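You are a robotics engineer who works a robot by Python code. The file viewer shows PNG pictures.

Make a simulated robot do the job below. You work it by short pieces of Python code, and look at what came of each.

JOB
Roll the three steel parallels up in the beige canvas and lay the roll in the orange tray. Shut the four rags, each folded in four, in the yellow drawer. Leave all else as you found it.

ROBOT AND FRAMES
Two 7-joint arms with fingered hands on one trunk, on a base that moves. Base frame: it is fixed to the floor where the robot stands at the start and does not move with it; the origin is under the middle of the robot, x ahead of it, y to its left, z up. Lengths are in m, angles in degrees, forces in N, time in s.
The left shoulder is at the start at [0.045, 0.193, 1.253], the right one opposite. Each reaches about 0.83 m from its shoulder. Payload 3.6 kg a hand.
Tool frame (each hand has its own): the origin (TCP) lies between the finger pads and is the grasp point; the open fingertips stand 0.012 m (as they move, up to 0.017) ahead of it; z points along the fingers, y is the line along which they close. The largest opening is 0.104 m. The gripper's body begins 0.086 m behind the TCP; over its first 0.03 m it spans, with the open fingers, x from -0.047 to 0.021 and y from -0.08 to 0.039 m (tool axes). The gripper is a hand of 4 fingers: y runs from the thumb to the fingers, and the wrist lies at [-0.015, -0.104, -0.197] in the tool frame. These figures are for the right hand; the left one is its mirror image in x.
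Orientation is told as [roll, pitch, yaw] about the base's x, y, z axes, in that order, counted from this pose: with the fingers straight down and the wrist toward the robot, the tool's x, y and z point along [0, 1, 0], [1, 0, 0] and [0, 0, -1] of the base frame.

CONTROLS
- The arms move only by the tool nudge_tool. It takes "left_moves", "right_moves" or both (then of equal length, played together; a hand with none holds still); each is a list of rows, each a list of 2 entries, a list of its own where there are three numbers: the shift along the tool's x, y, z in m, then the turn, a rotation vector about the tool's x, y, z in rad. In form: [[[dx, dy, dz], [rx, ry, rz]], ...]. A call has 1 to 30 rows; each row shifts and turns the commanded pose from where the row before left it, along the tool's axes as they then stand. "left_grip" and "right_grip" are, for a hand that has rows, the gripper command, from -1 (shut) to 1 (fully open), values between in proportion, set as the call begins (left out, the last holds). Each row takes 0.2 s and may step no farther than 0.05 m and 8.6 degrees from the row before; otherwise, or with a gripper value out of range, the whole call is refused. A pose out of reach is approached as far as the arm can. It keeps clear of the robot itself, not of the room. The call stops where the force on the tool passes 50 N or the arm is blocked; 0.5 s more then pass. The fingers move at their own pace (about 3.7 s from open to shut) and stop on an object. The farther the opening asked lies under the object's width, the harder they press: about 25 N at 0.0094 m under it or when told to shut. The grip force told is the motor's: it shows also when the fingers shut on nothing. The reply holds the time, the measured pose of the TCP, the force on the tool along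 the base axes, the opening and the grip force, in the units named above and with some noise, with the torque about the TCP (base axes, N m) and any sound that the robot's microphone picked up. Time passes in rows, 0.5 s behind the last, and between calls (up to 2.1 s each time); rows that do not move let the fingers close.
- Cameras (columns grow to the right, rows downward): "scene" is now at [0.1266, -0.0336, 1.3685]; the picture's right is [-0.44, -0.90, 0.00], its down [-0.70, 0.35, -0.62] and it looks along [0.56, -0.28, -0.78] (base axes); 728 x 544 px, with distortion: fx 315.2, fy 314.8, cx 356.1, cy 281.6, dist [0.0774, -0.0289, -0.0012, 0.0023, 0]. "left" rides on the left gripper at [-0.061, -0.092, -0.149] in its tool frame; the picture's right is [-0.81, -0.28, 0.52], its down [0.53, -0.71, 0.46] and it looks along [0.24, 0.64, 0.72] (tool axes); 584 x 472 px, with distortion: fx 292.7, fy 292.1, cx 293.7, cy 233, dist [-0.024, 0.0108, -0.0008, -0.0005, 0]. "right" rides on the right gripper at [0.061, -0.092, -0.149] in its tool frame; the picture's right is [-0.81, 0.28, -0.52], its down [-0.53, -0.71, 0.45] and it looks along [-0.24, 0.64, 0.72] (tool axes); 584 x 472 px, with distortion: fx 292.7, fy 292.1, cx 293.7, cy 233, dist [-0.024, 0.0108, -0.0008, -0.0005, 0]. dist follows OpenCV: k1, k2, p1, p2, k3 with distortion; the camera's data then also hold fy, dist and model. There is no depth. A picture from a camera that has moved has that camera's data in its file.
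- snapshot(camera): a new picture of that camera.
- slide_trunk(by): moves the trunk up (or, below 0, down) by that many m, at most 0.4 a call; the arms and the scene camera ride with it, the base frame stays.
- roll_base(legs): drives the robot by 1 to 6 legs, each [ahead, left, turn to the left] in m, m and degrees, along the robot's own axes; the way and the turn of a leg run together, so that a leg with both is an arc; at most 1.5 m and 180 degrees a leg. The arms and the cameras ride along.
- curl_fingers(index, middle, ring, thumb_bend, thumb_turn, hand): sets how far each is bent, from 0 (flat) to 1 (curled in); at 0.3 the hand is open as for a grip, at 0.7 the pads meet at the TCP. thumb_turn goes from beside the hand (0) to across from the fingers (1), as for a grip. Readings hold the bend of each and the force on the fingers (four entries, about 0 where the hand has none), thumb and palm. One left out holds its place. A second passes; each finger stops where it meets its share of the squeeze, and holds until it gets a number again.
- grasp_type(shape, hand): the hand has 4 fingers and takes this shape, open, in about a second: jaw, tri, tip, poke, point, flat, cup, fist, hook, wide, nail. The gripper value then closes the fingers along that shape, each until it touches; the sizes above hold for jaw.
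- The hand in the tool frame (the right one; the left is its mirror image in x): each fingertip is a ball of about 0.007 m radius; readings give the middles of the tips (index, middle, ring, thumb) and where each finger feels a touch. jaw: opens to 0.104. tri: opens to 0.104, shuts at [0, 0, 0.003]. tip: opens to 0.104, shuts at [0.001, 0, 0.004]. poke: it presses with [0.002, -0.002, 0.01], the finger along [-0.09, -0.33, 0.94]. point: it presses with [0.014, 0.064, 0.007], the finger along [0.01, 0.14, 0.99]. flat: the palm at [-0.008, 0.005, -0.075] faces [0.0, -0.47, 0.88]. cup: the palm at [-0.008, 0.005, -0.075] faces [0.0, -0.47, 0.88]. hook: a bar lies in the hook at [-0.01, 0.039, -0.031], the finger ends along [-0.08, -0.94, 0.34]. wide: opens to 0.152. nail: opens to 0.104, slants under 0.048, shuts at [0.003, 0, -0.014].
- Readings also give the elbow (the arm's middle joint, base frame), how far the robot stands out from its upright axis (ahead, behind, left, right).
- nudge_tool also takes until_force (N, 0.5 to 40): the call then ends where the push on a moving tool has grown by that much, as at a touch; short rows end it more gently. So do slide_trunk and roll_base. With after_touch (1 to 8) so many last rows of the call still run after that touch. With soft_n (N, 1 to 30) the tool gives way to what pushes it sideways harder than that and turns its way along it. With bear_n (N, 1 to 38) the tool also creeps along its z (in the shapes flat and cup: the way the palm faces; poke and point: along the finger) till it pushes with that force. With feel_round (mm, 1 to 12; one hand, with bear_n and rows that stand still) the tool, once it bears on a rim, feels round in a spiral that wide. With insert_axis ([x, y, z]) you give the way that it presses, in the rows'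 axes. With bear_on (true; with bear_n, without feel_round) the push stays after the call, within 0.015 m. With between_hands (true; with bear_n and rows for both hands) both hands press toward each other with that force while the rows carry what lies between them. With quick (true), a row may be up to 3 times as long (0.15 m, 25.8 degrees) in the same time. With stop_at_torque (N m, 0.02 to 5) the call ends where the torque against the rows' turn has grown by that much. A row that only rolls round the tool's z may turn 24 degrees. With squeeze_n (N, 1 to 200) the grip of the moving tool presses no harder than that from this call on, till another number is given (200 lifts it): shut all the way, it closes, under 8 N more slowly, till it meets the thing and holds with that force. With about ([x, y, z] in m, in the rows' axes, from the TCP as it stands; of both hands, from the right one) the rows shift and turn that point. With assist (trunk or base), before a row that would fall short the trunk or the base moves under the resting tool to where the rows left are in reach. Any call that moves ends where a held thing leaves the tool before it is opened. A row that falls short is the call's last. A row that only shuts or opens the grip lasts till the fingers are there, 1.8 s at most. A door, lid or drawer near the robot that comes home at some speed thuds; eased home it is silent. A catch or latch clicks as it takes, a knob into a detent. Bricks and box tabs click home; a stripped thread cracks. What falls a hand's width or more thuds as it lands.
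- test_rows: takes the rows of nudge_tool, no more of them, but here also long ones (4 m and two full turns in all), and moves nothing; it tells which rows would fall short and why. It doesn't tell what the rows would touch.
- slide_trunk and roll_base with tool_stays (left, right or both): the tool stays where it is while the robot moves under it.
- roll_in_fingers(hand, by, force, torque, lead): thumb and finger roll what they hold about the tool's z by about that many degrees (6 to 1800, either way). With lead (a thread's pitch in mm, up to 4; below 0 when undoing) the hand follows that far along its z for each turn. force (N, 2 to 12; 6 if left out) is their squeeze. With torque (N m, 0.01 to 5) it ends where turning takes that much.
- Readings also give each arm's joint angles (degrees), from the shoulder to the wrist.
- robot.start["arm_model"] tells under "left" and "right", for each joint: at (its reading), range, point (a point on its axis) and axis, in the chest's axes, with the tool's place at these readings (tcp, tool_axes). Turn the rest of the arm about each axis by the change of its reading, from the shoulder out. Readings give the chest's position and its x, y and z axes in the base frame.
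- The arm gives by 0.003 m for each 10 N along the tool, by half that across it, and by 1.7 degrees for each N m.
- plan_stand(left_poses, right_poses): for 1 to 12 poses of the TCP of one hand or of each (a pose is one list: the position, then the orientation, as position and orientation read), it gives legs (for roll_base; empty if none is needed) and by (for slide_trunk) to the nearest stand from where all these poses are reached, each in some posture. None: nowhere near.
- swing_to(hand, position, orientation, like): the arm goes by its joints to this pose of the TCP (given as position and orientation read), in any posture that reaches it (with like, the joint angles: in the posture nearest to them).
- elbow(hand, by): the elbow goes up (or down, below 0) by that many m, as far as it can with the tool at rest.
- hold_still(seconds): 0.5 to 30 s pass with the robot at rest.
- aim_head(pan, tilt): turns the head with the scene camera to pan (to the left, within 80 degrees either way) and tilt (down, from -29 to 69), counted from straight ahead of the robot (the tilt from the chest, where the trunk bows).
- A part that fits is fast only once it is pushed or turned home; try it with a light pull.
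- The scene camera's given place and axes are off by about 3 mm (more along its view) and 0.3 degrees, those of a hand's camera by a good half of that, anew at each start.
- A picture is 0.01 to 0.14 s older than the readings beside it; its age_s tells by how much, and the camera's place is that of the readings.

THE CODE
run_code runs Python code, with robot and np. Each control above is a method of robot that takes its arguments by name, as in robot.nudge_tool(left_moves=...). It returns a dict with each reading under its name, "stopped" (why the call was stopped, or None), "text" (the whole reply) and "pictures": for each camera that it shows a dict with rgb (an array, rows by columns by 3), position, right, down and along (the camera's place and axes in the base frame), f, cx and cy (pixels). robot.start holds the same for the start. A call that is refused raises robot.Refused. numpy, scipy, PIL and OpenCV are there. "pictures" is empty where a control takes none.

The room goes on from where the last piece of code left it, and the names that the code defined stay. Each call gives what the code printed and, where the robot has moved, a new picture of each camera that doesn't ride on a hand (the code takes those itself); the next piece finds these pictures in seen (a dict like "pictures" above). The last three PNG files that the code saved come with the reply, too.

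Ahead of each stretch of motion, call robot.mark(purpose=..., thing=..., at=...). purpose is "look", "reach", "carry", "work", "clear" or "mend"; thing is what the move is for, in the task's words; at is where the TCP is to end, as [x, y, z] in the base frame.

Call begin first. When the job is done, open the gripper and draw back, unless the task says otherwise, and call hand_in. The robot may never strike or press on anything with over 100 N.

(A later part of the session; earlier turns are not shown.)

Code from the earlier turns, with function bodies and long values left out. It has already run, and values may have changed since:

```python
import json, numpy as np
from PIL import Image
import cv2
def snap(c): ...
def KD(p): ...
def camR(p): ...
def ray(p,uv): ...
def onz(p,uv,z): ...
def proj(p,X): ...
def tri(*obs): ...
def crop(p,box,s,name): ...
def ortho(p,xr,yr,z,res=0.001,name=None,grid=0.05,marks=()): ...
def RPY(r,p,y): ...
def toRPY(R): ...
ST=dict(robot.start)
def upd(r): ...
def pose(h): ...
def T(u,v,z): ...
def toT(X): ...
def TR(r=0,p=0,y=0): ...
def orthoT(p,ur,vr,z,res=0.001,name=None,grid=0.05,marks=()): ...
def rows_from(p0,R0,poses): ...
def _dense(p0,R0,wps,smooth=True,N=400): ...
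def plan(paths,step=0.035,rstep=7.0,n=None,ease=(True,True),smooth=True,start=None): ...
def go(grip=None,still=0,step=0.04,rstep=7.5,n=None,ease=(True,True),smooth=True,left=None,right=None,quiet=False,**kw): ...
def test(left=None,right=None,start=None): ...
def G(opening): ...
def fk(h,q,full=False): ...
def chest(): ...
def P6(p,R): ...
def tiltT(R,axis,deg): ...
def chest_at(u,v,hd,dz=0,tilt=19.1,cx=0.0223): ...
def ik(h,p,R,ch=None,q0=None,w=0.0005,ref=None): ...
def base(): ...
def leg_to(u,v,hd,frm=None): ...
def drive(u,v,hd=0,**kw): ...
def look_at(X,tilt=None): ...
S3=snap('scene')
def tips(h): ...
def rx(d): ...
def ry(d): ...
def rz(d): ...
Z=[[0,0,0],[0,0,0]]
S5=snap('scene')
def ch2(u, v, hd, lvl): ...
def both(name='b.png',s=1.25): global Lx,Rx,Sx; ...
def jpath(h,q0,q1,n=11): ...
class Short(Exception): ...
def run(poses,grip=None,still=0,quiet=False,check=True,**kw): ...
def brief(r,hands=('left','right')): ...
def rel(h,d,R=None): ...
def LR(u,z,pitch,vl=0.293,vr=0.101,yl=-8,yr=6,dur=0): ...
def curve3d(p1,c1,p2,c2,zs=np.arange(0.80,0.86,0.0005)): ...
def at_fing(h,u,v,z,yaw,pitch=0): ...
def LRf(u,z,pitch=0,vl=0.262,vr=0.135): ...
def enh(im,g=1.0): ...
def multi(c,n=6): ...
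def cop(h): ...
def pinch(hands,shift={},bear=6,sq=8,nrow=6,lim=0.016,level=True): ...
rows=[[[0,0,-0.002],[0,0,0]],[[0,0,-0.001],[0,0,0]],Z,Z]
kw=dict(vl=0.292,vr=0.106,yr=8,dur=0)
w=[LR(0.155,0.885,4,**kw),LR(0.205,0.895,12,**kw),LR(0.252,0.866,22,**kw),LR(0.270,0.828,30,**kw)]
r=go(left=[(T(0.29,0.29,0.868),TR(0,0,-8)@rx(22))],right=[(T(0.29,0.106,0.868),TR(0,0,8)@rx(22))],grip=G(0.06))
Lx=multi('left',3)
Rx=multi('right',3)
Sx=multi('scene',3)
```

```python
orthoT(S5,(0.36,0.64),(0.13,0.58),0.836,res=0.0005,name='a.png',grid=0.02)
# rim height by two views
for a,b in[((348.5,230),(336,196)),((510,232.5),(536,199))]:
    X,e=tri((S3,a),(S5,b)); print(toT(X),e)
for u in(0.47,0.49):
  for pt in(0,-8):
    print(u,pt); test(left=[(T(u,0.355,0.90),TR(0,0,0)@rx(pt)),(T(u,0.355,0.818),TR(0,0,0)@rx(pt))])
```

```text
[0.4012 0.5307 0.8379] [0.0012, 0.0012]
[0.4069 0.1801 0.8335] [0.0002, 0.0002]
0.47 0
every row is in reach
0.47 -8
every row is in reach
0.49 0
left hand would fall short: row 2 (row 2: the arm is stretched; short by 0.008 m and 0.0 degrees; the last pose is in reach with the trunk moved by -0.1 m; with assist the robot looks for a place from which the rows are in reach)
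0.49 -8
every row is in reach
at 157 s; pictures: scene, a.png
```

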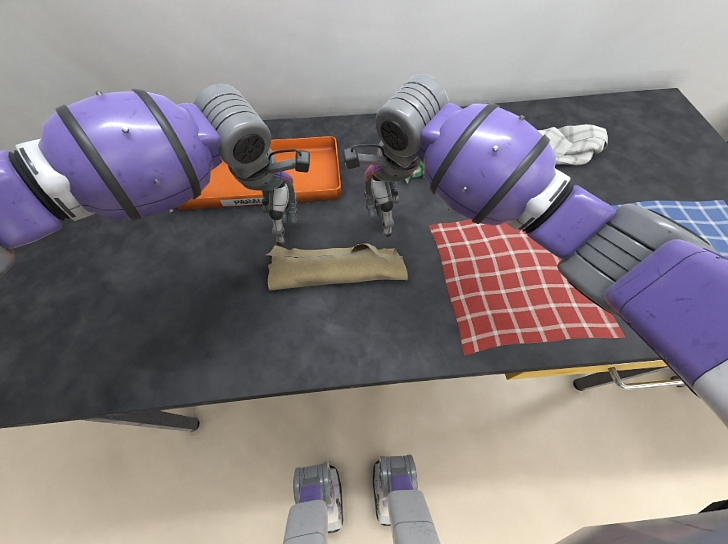

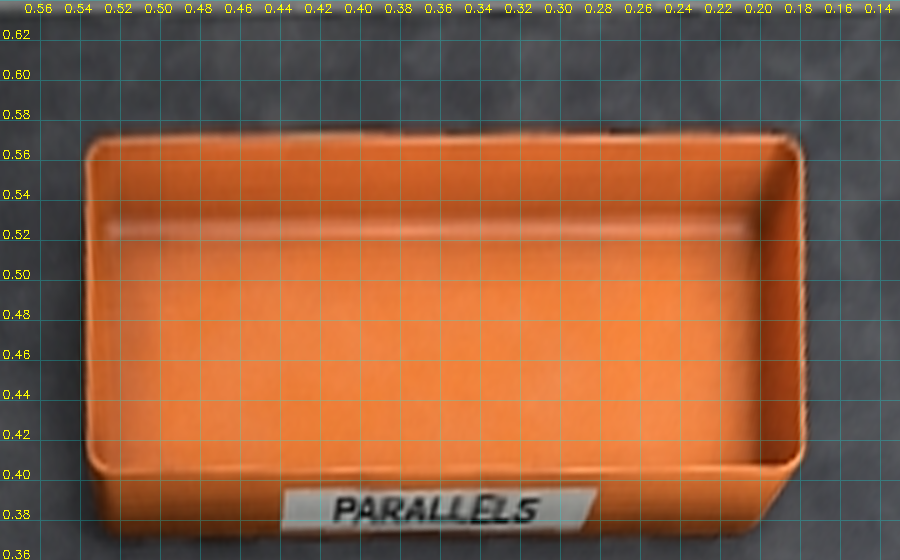

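```python
Rg=TR(0,0,0); pg=T(0.2155,0.195,0.8145)
robot.mark(purpose='reach',thing='canvas roll',at=pg.tolist())
r=go(left=[(T(0.24,0.23,0.872),TR(0,0,-3)@rx(8)),(pg+[0,0,0.035],Rg)],right=[(T(0.28,0.0,0.89),TR(0,0,12)@rx(10)),(T(0.24,-0.10,0.91),TR(0,0,15))],grip={'left':G(0.062),'right':G(0.04)},squeeze_n=200)
both()
orthoT(Lx,(0.14,0.32),(0.03,0.3),0.812,res=0.0003,name='a.png',grid=0.02,marks=toT(tips('left')))
```

```text
t=158.9 stopped=None
 left: T[0.2155 0.1939 0.8493] rpyT[-0.5  0.   0. ] F[-0.3, 0.3, -0.2] open 0.0616 gf 0.0 ff [0.0, 0.0, 0.1, 0.0, 0.0, 0.0] q[75, 24, -92, 109, 18, -84, 91]
 right: T[ 0.2402 -0.0998  0.9105] rpyT[-0.2  0.  14.9] F[0.2, 0.2, -0.3] open 0.0396 gf 0.1 ff [0.0, 0.0, 0.0, 0.0, 0.0, 0.0] q[41, 70, -38, 114, 52, -50, 26]
at 159 s; pictures: scene, b.png, a.png
```

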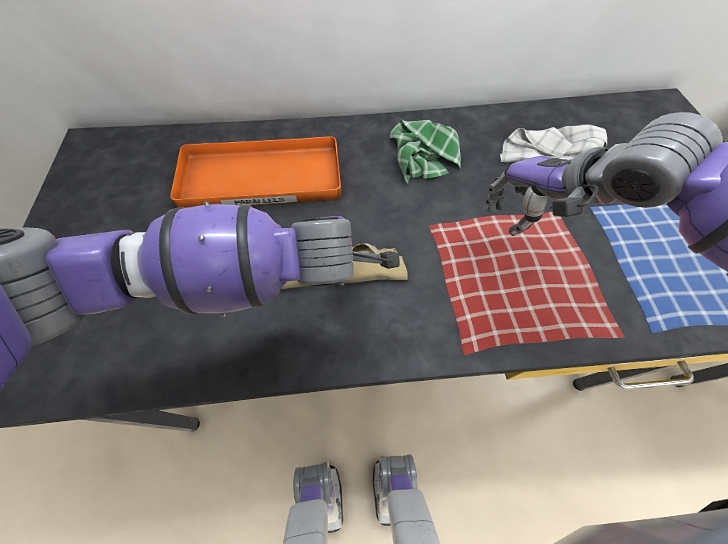

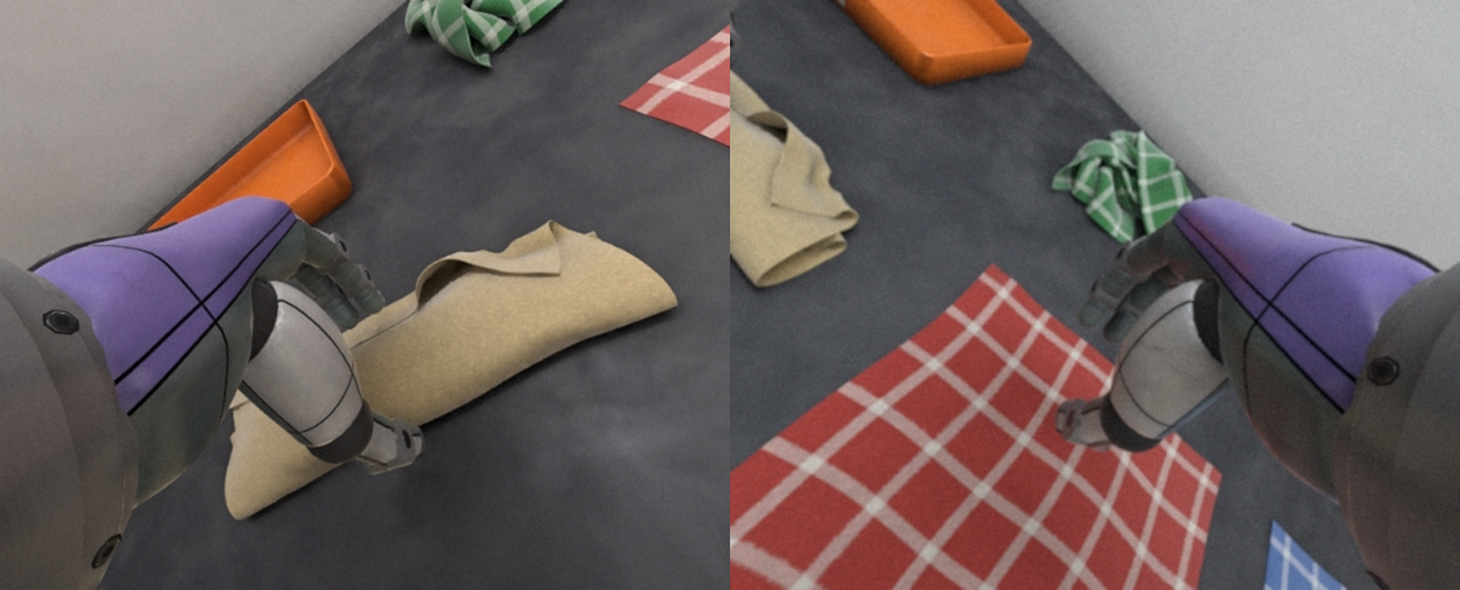

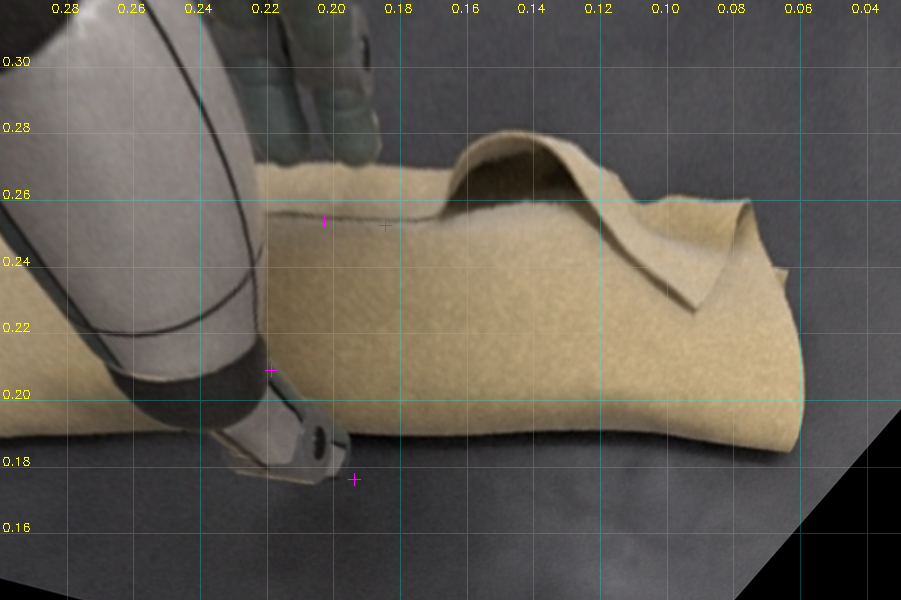

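```python
pg=T(0.2135,0.195,0.8142)
r=go(left=[(pg+[0,0,0.012],Rg)],n=2,quiet=True,ease=(True,False))
r=go(left=[(pg,Rg)],n=3,until_force=2.5)
if not r['stopped']:
    r=upd(robot.nudge_tool(left_moves=[Z],left_grip=-1,squeeze_n=200)); brief(r,['left']); print(r['left_fingertips'],r.get('left_touch'))
both()
```

```text
t=160.9 stopped=None
 left: T[0.2135 0.1951 0.8141] rpyT[ 0.  -0.1  0. ] F[0.3, 0.3, 1.8] open 0.0615 gf 0.1 ff [0.0, 0.0, 0.0, 0.0, 0.1, 0.0] q[72, 24, -94, 105, 14, -81, 91]
t=163.2 stopped=None
 left: T[0.2138 0.1951 0.8142] rpyT[ 0.  -0.3  0. ] F[1.5, 0.5, 2.3] open 0.0293 gf 25.2 ff [0.0, 0.0, 0.0, 0.0, 4.6, 0.1] q[72, 24, -94, 105, 14, -81, 91]
[[-0.0091, 0.0239, 0.0037], [0.0093, 0.0237, 0.005], [0.0246, -0.006, -0.0605], [0.0004, -0.025, 0.0028]] [None, None, None, [-0.001, -0.0183, 0.001]]
at 163 s; pictures: scene, b.png
```

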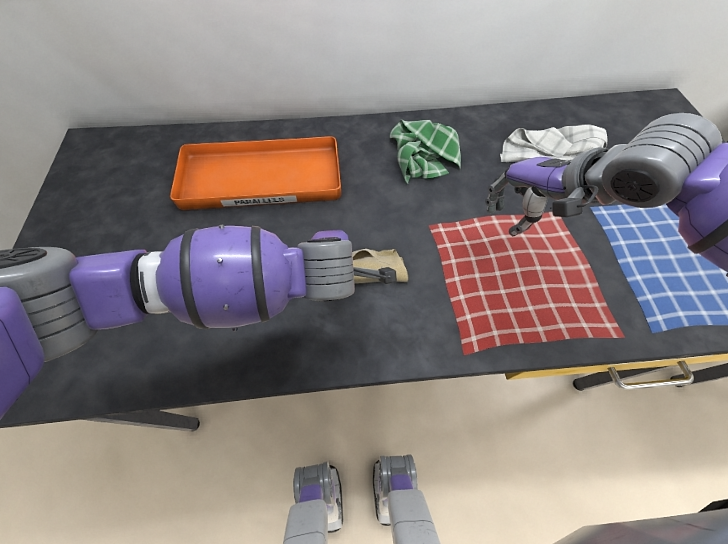

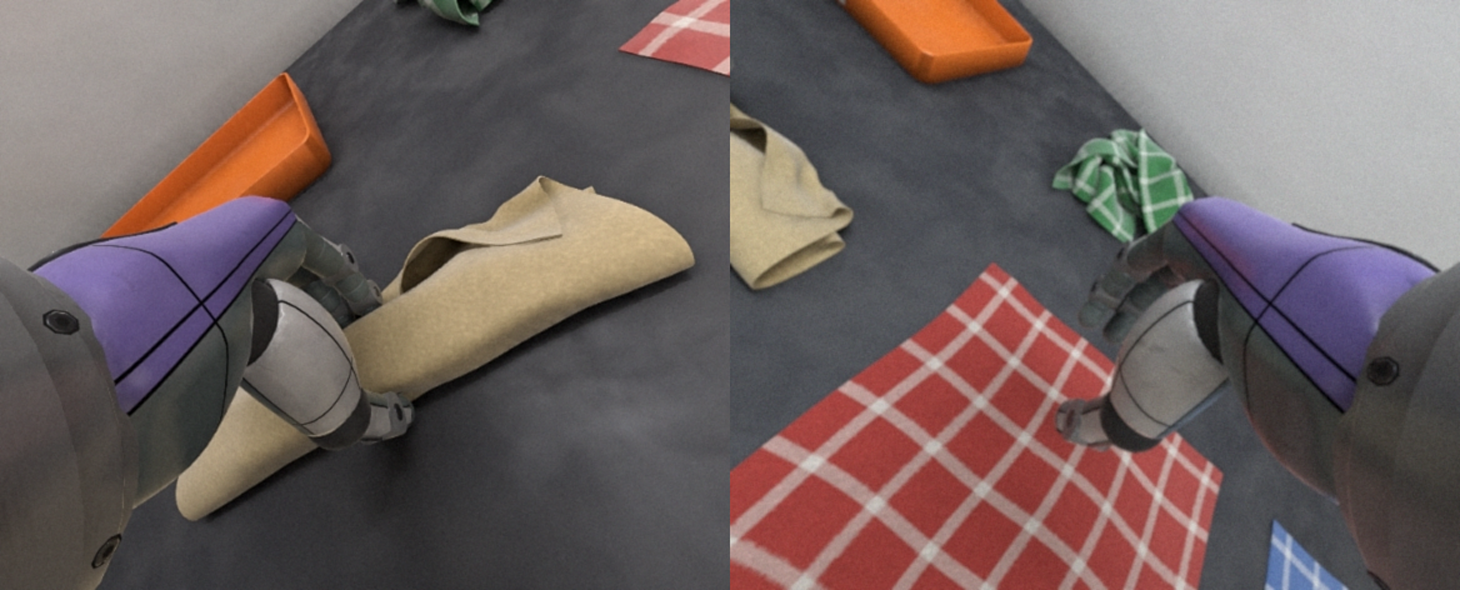

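```python
robot.mark(purpose='carry',thing='canvas roll',at=T(0.495,0.354,0.818).tolist())
r=go(left=[rel('left',(0,0,0.02))],n=5,still=2); print(r.get('left_mean force'),r['left_wrist_torque'],r['left_fingertips'],r.get('left_touch'))
both()
```

```text
t=164.8 stopped=None
 left: T[0.2142 0.1952 0.8339] rpyT[0. 0. 0.] F[-0.3, 0.2, -10.4] open 0.0244 gf 24.6 ff [0.0, 0.1, 0.0, 0.0, 8.4, 0.0] q[74, 24, -93, 108, 16, -83, 91]
[-0.14, 0.2, -10.27] [-0.05, -0.06, 0.01] [[-0.008, 0.023, 0.0046], [0.0085, 0.023, 0.0059], [0.0251, -0.0046, -0.0663], [-0.0019, -0.0242, 0.0035]] [None, None, None, [-0.001, -0.0204, 0.0029]]
at 165 s; pictures: scene, b.png
```

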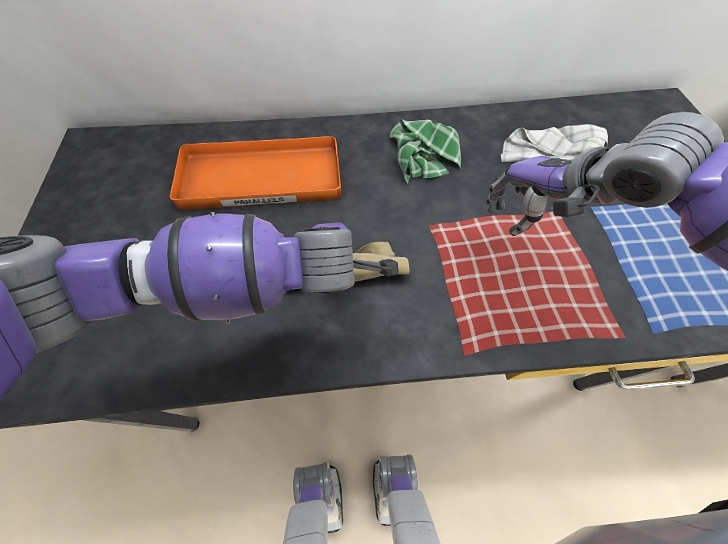

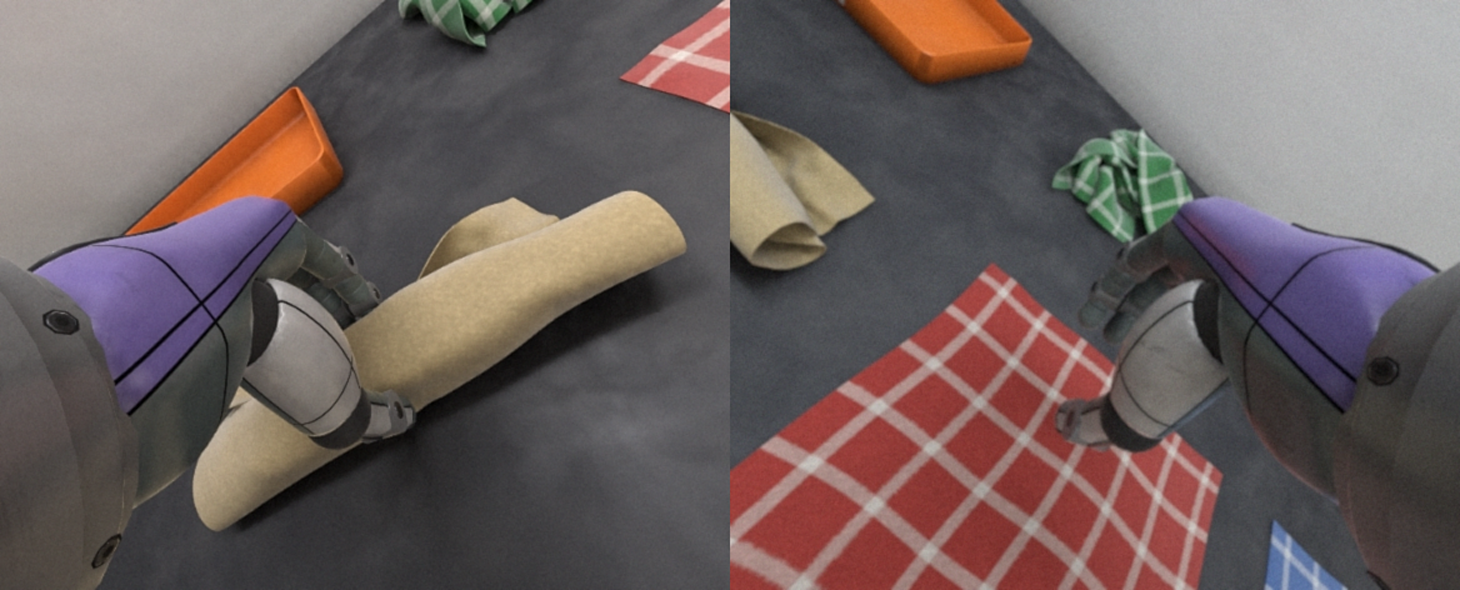

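```python
r=go(left=[(T(0.25,0.215,0.875),Rg),(T(0.37,0.31,0.895),Rg),(T(0.450,0.352,0.885),Rg)],step=0.025,still=2); print(r.get('left_mean force'),r['left_wrist_torque'],r['left_fingertips'],r.get('left_touch'))
both()
crop(Sx,(160,110,380,230),5,'c.png')
```

```text
t=169.2 stopped=None
 left: T[0.4499 0.3509 0.8858] rpyT[0.1 0.  0. ] F[-0.1, 0.0, -10.1] open 0.0244 gf 24.7 ff [0.1, 0.1, 0.0, 0.0, 8.6, 0.1] q[88, 27, -83, 62, 47, -50, 48]
[-0.04, 0.21, -10.22] [-0.04, -0.03, 0.01] [[-0.008, 0.023, 0.0046], [0.0085, 0.023, 0.0059], [0.0251, -0.0046, -0.0663], [-0.0014, -0.026, 0.0036]] [None, None, None, [-0.0006, -0.0203, 0.0031]]
at 169 s; pictures: scene, b.png, c.png
```

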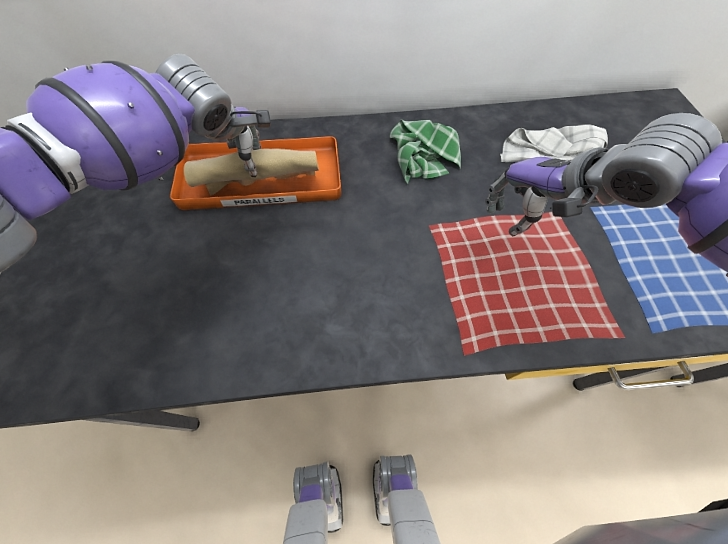

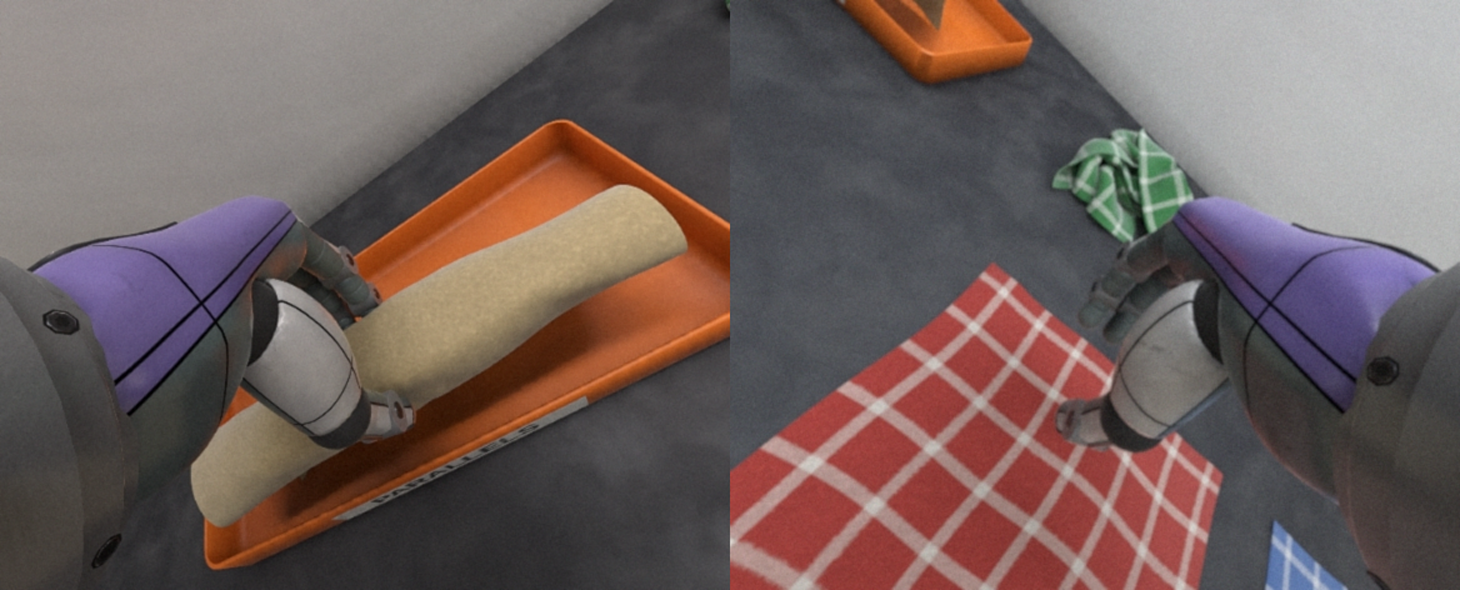

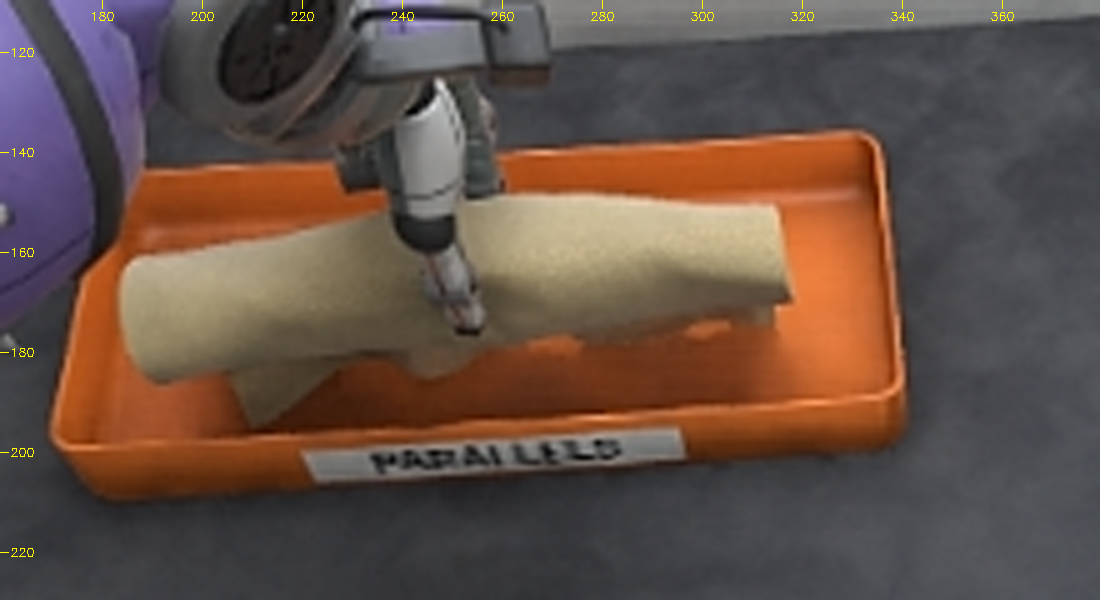

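```python
r=upd(robot.slide_trunk(by=-0.035)); brief(r)
p,R=pose('left'); t=toT(p)
wp=[(T(0.472,0.353,0.838),Rg),(T(0.497,0.354,0.826),Rg)]
test(left=wp+[(T(0.499,0.354,0.813),Rg)])
r=go(left=wp,step=0.012,ease=(True,True))
both()
crop(Sx,(160,90,380,230),5,'c.png')
```

```text
t=170.4 stopped=None
 left: T[0.4487 0.352  0.8501] rpyT[ 0.1  0.  -0.1] F[-0.6, 0.5, -10.8] open 0.0242 gf 24.9 ff [0.0, 0.0, 0.1, 0.0, 8.8, 0.0] q[73, 21, -44, 69, 26, -65, 31]
 right: T[ 0.2408 -0.1     0.8753] rpyT[-0.2  0.  14.9] F[0.2, 0.1, -0.4] open 0.0396 gf 0.0 ff [0.1, 0.0, 0.0, 0.0, 0.1, 0.1] q[35, 69, -25, 117, 51, -53, 24]
every row is in reach
t=172.2 stopped=None
 left: T[0.4972 0.3529 0.8274] rpyT[ 0.1 -0.1  0. ] F[-1.1, 0.7, -6.9] open 0.0242 gf 25.1 ff [0.1, 0.1, 0.1, 0.1, 9.2, 0.1] q[81, 12, -44, 41, 28, -52, 22]
at 172 s; pictures: scene, b.png, c.png
```

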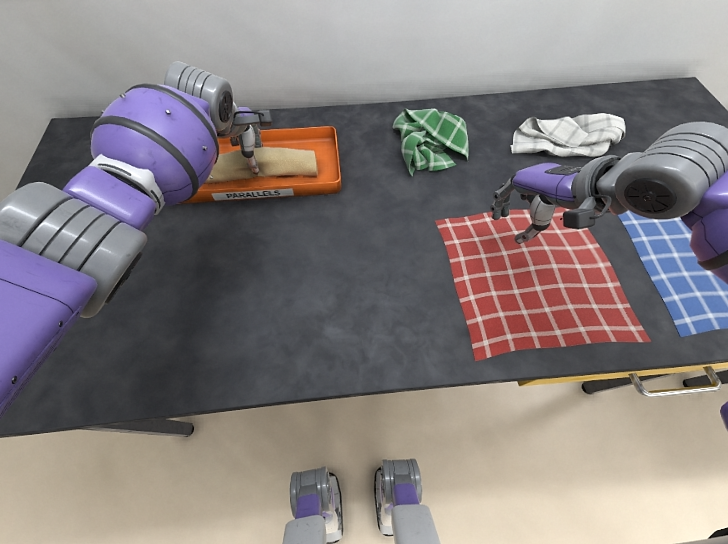

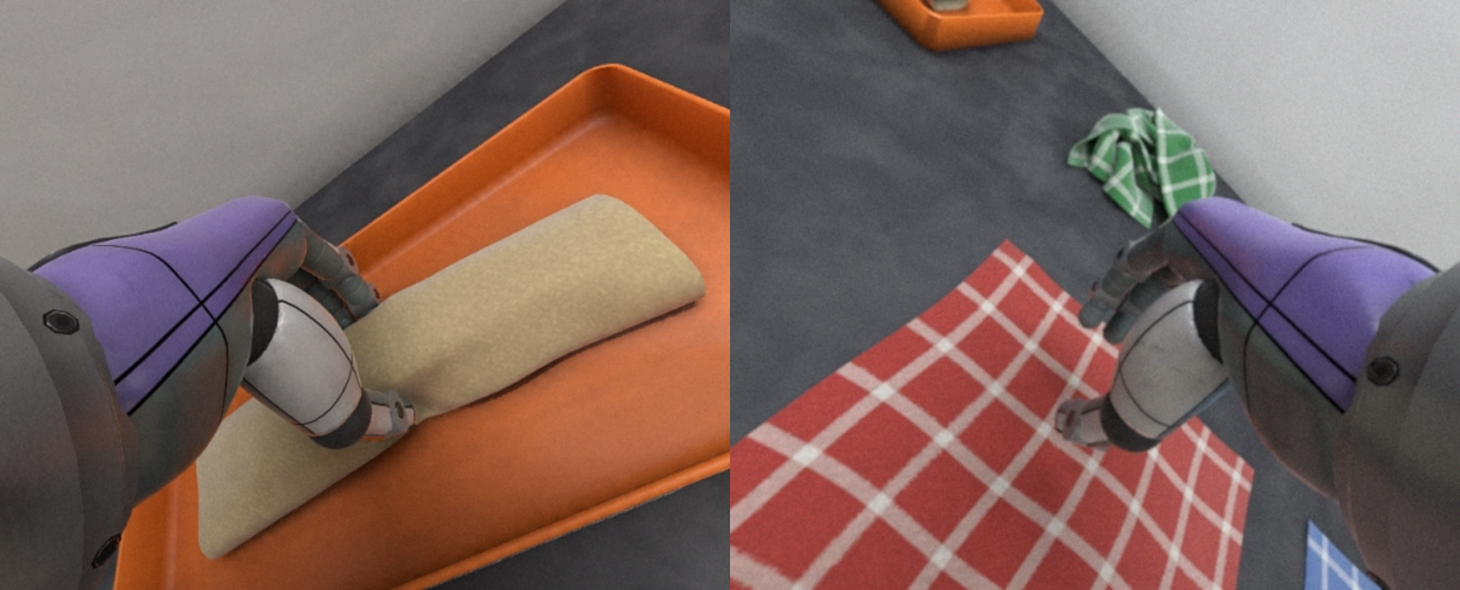

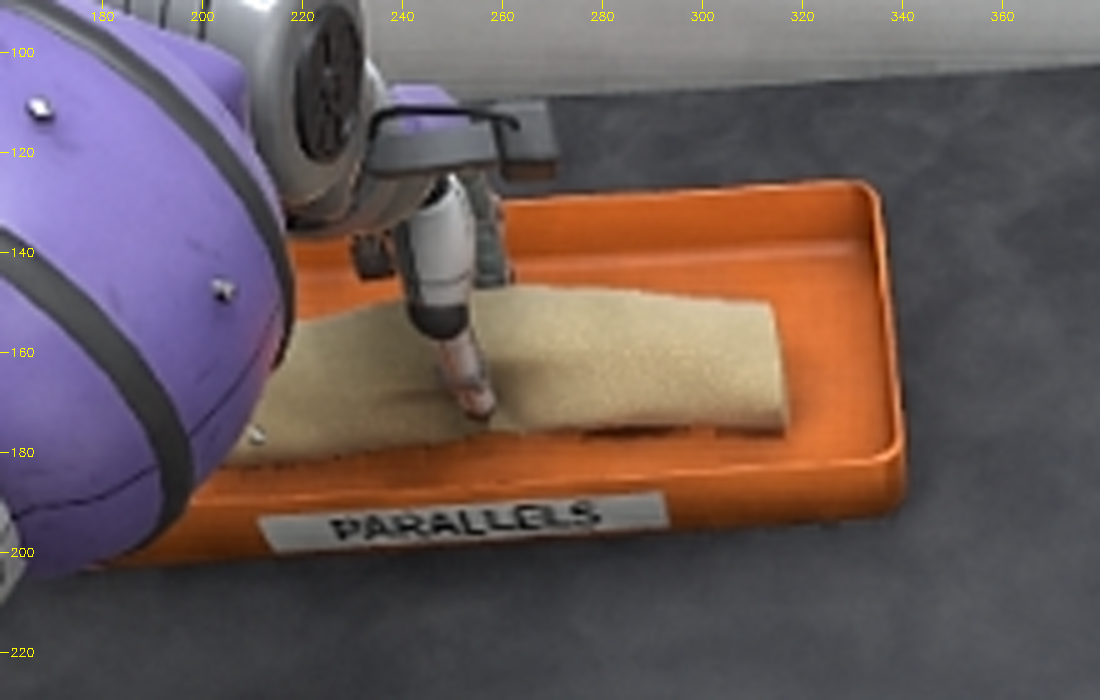

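```python
for i in range(4):
    r=go(left=[rel('left',(0,0,-0.003))],n=2,still=1,ease=(False,False),quiet=True); print(toT(r['left_position']),r['left_force'],r['left_wrist_torque'],r['left_opening'],r['stopped'])
    if r['left_force'][2]>-2.0 or r['stopped']: break
both()
```

```text
[0.4976 0.3534 0.8243] [-0.7, 0.4, -6.3] [0.03, -0.06, 0.01] 0.0234 None
[0.4977 0.3534 0.8231] [-1.1, 0.3, -3.2] [0.01, -0.09, 0.01] 0.0231 None
[0.4978 0.3533 0.8222] [-1.9, 1.2, 1.8] [-0.03, -0.09, 0.02] 0.0231 None
at 175 s; pictures: scene, b.png
```

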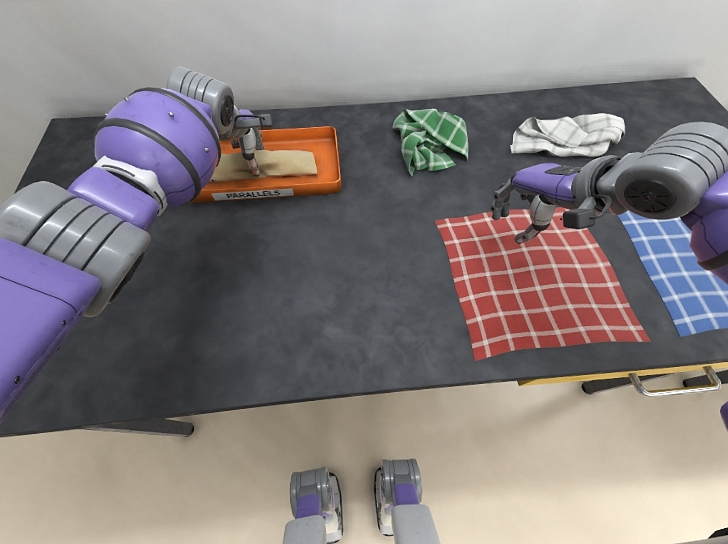

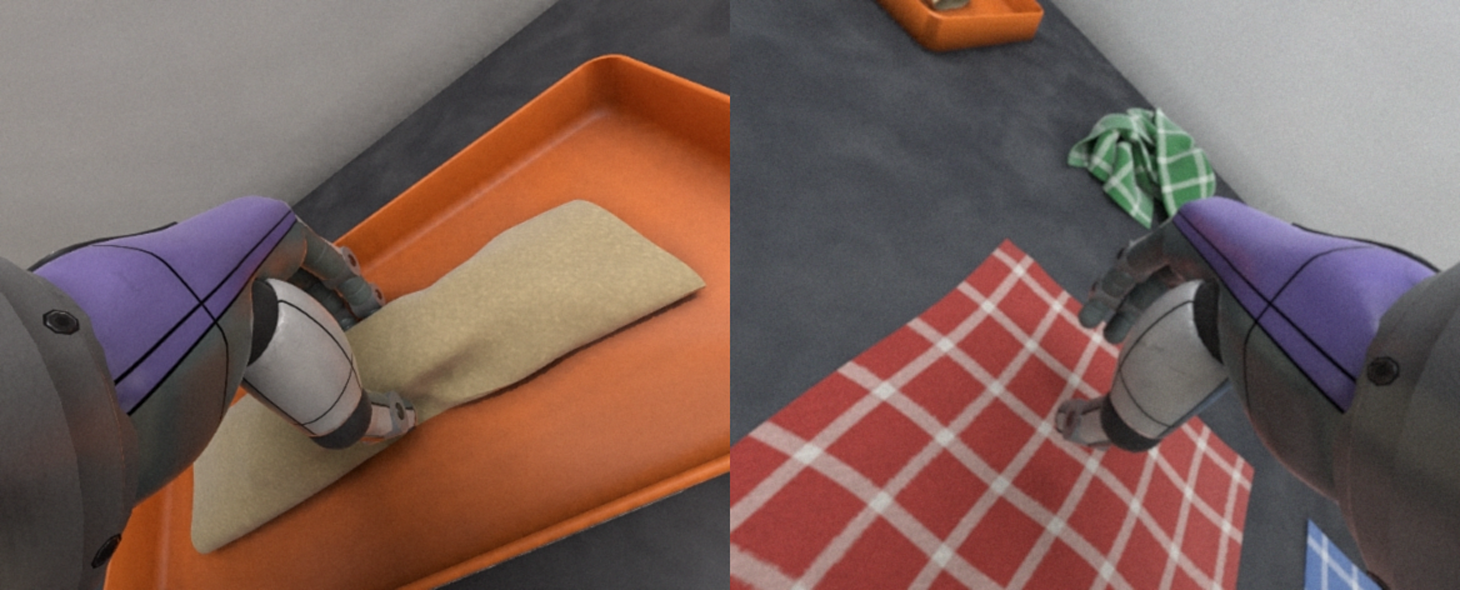

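```python
robot.mark(purpose='clear',thing='canvas roll',at=T(0.36,0.36,0.93).tolist())
r=go(left=[rel('left',(0,0,0.003))],n=5,grip=G(0.062),quiet=True)
r=go(left=[rel('left',(0,0,0.05))],step=0.025)
Lx=multi('left',3); Image.fromarray(cv2.resize(Lx['rgb'],None,fx=2,fy=2,interpolation=cv2.INTER_CUBIC)).save('a.png')
r=go(left=[(T(0.42,0.37,0.915),TR(0,0,-8)),(T(0.26,0.36,0.93),TR(0,0,-15))])
Sx=multi('scene',4);Rx=multi('right',3)
Image.fromarray(enh(orthoT(Sx,(0.36,0.64),(0.13,0.58),0.815,res=0.0004,grid=0.02))).save('c.png')
```

```text
t=179.3 stopped=None
 left: T[0.4981 0.3527 0.8709] rpyT[0.2 0.  0. ] F[0.1, 0.2, 0.1] open 0.0619 gf 0.1 ff [0.1, 0.0, 0.1, 0.0, 0.0, 0.1] q[82, 14, -43, 48, 28, -59, 23]
t=181.3 stopped=None
 left: T[0.2591 0.3611 0.9295] rpyT[ -0.3  -0.2 -15. ] F[0.1, 0.4, -0.3] open 0.0619 gf 0.0 ff [0.0, 0.0, 0.0, 0.0, 0.0, 0.0] q[55, 46, -35, 124, 38, -82, 35]
at 181 s; pictures: scene, a.png, c.png
```

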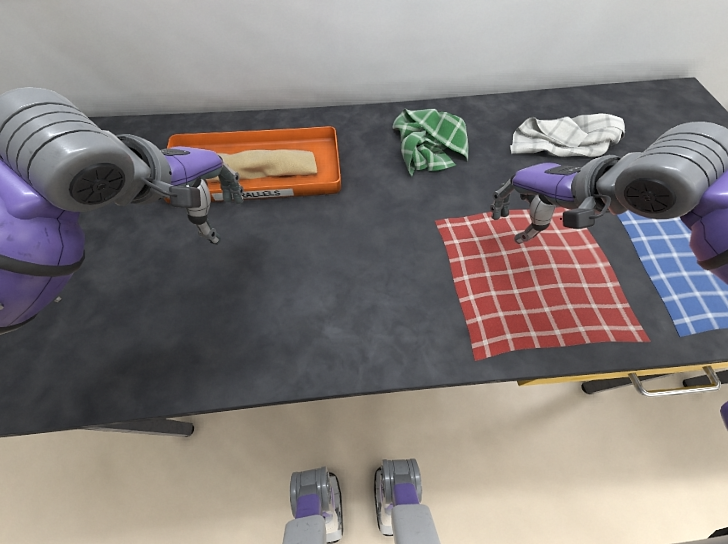

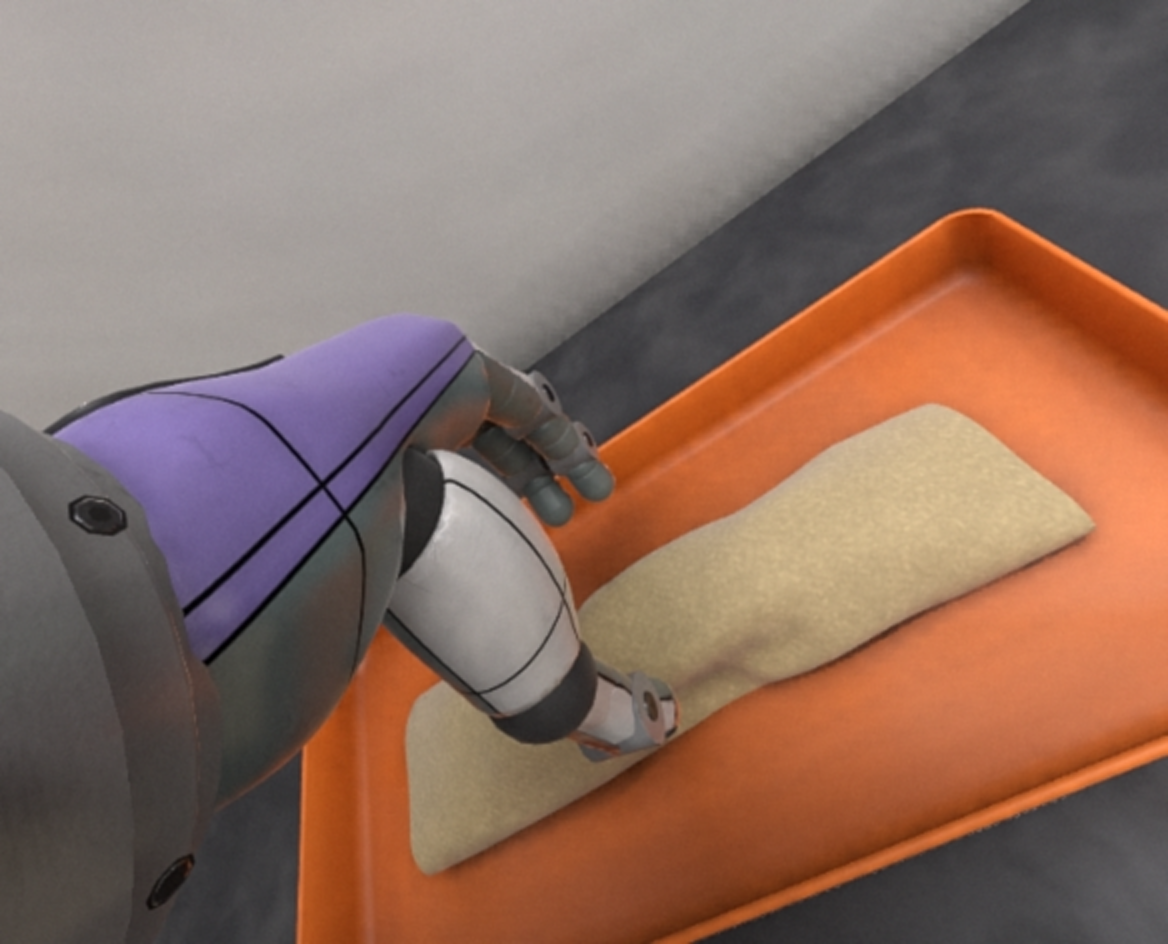

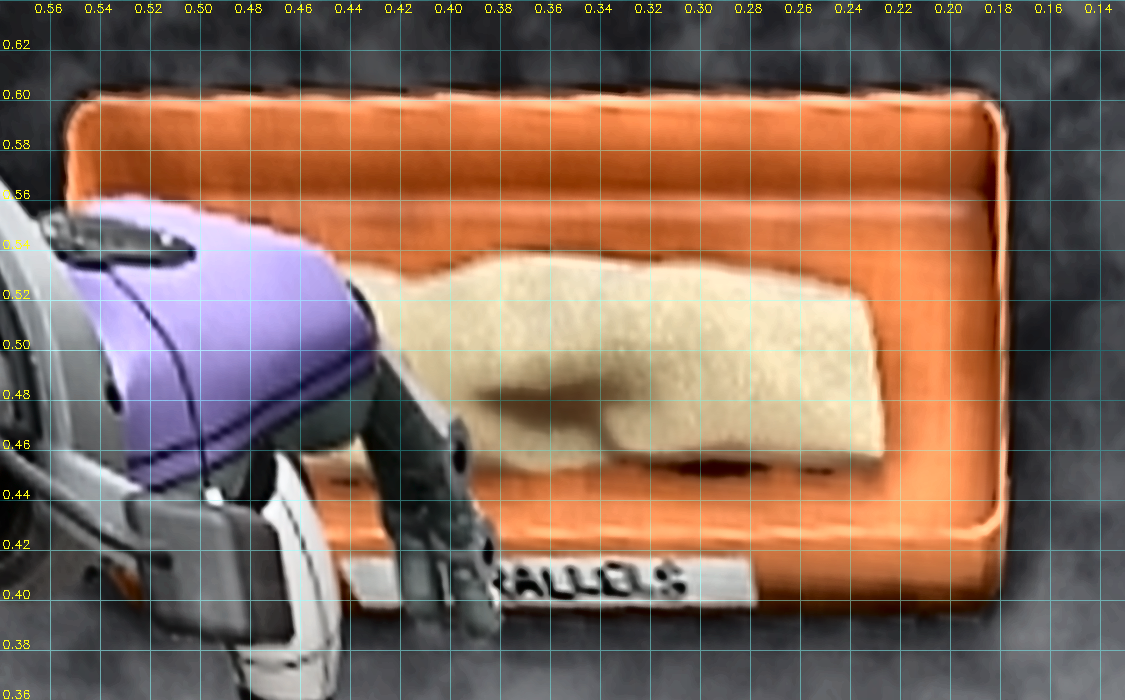

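```python
Sx=multi('scene',6);Rx=multi('right',6);Lx=multi('left',4)
crop(Sx,(380,95,490,190),10,'a.png'); crop(Rx,(255,70,410,200),7,'b.png'); crop(Sx,(500,100,640,170),9,'c.png')
```

```text
at 181 s; pictures: a.png, b.png, c.png
```

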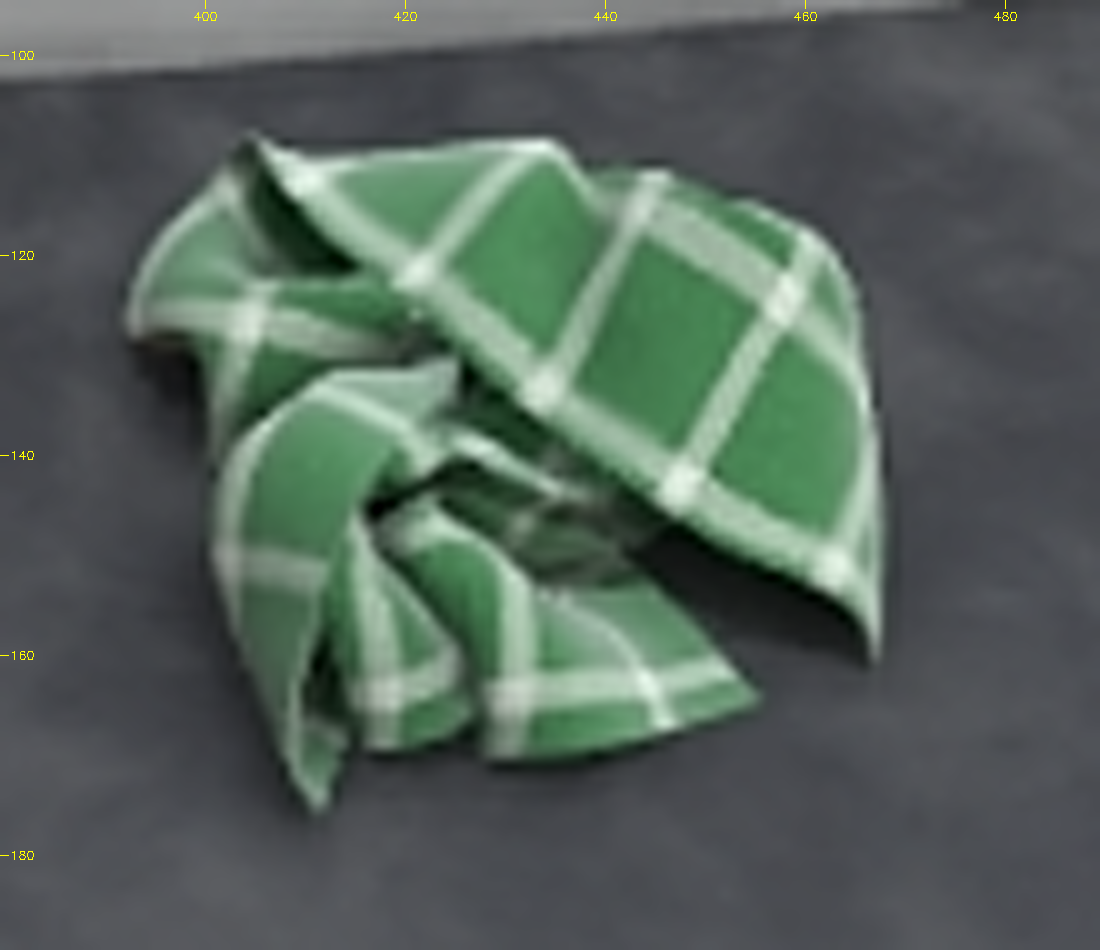

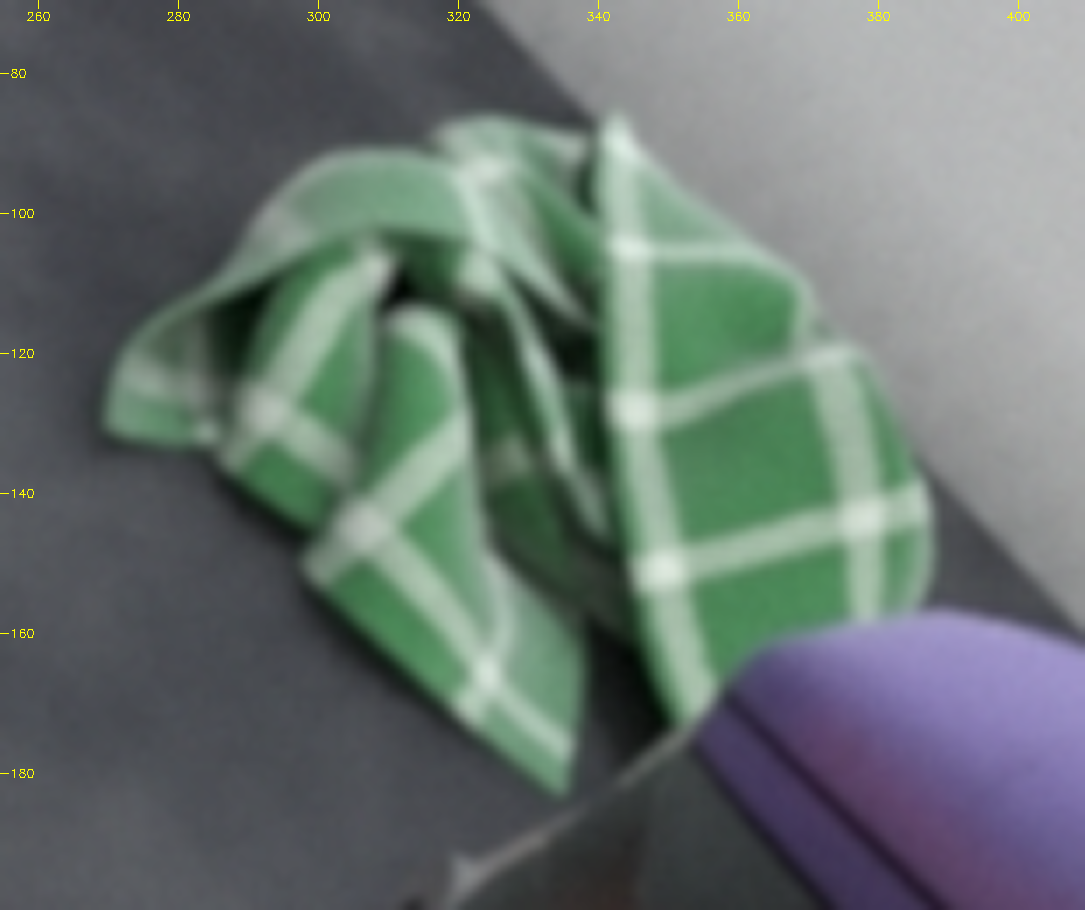

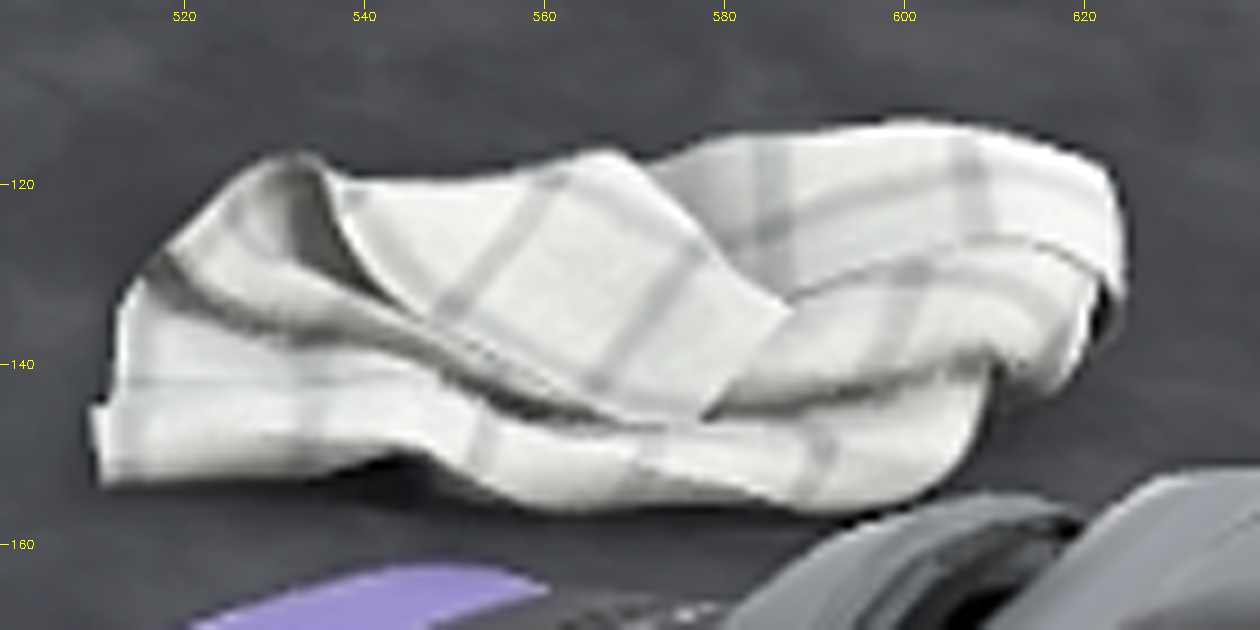

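```python
robot.mark(purpose='reach',thing='red rag',at=T(0.18,-0.04,0.812).tolist())
drive(-0.34,-0.15,0)
look_at(T(0.2,-0.22,0.8))
Sx=multi('scene',4)
orthoT(Sx,(-0.02,0.68),(-0.72,0.1),0.801,res=0.0007,name='a.png',grid=0.05)
both()
```

```text
t=184.8 stopped=None
 left: T[0.1366 0.0141 0.9293] rpyT[ -0.3  -0.1 -14.8] F[-0.1, 0.2, 0.1] open 0.0619 gf 0.1 ff [0.0, 0.0, 0.1, 0.0, 0.1, 0.0] q[55, 46, -35, 124, 38, -82, 35]
 right: T[ 0.1183 -0.4469  0.8754] rpyT[-0.1  0.  15. ] F[-0.1, 0.1, -0.1] open 0.0396 gf 0.1 ff [0.1, 0.0, 0.0, 0.0, 0.1, 0.0] q[35, 69, -26, 117, 51, -53, 24]
base [-0.338 -0.146  0.14 ] out [0.55, 0.26, 0.48, 0.56]
head [-10.6, 52.4]
at 186 s; pictures: scene, a.png, b.png
```

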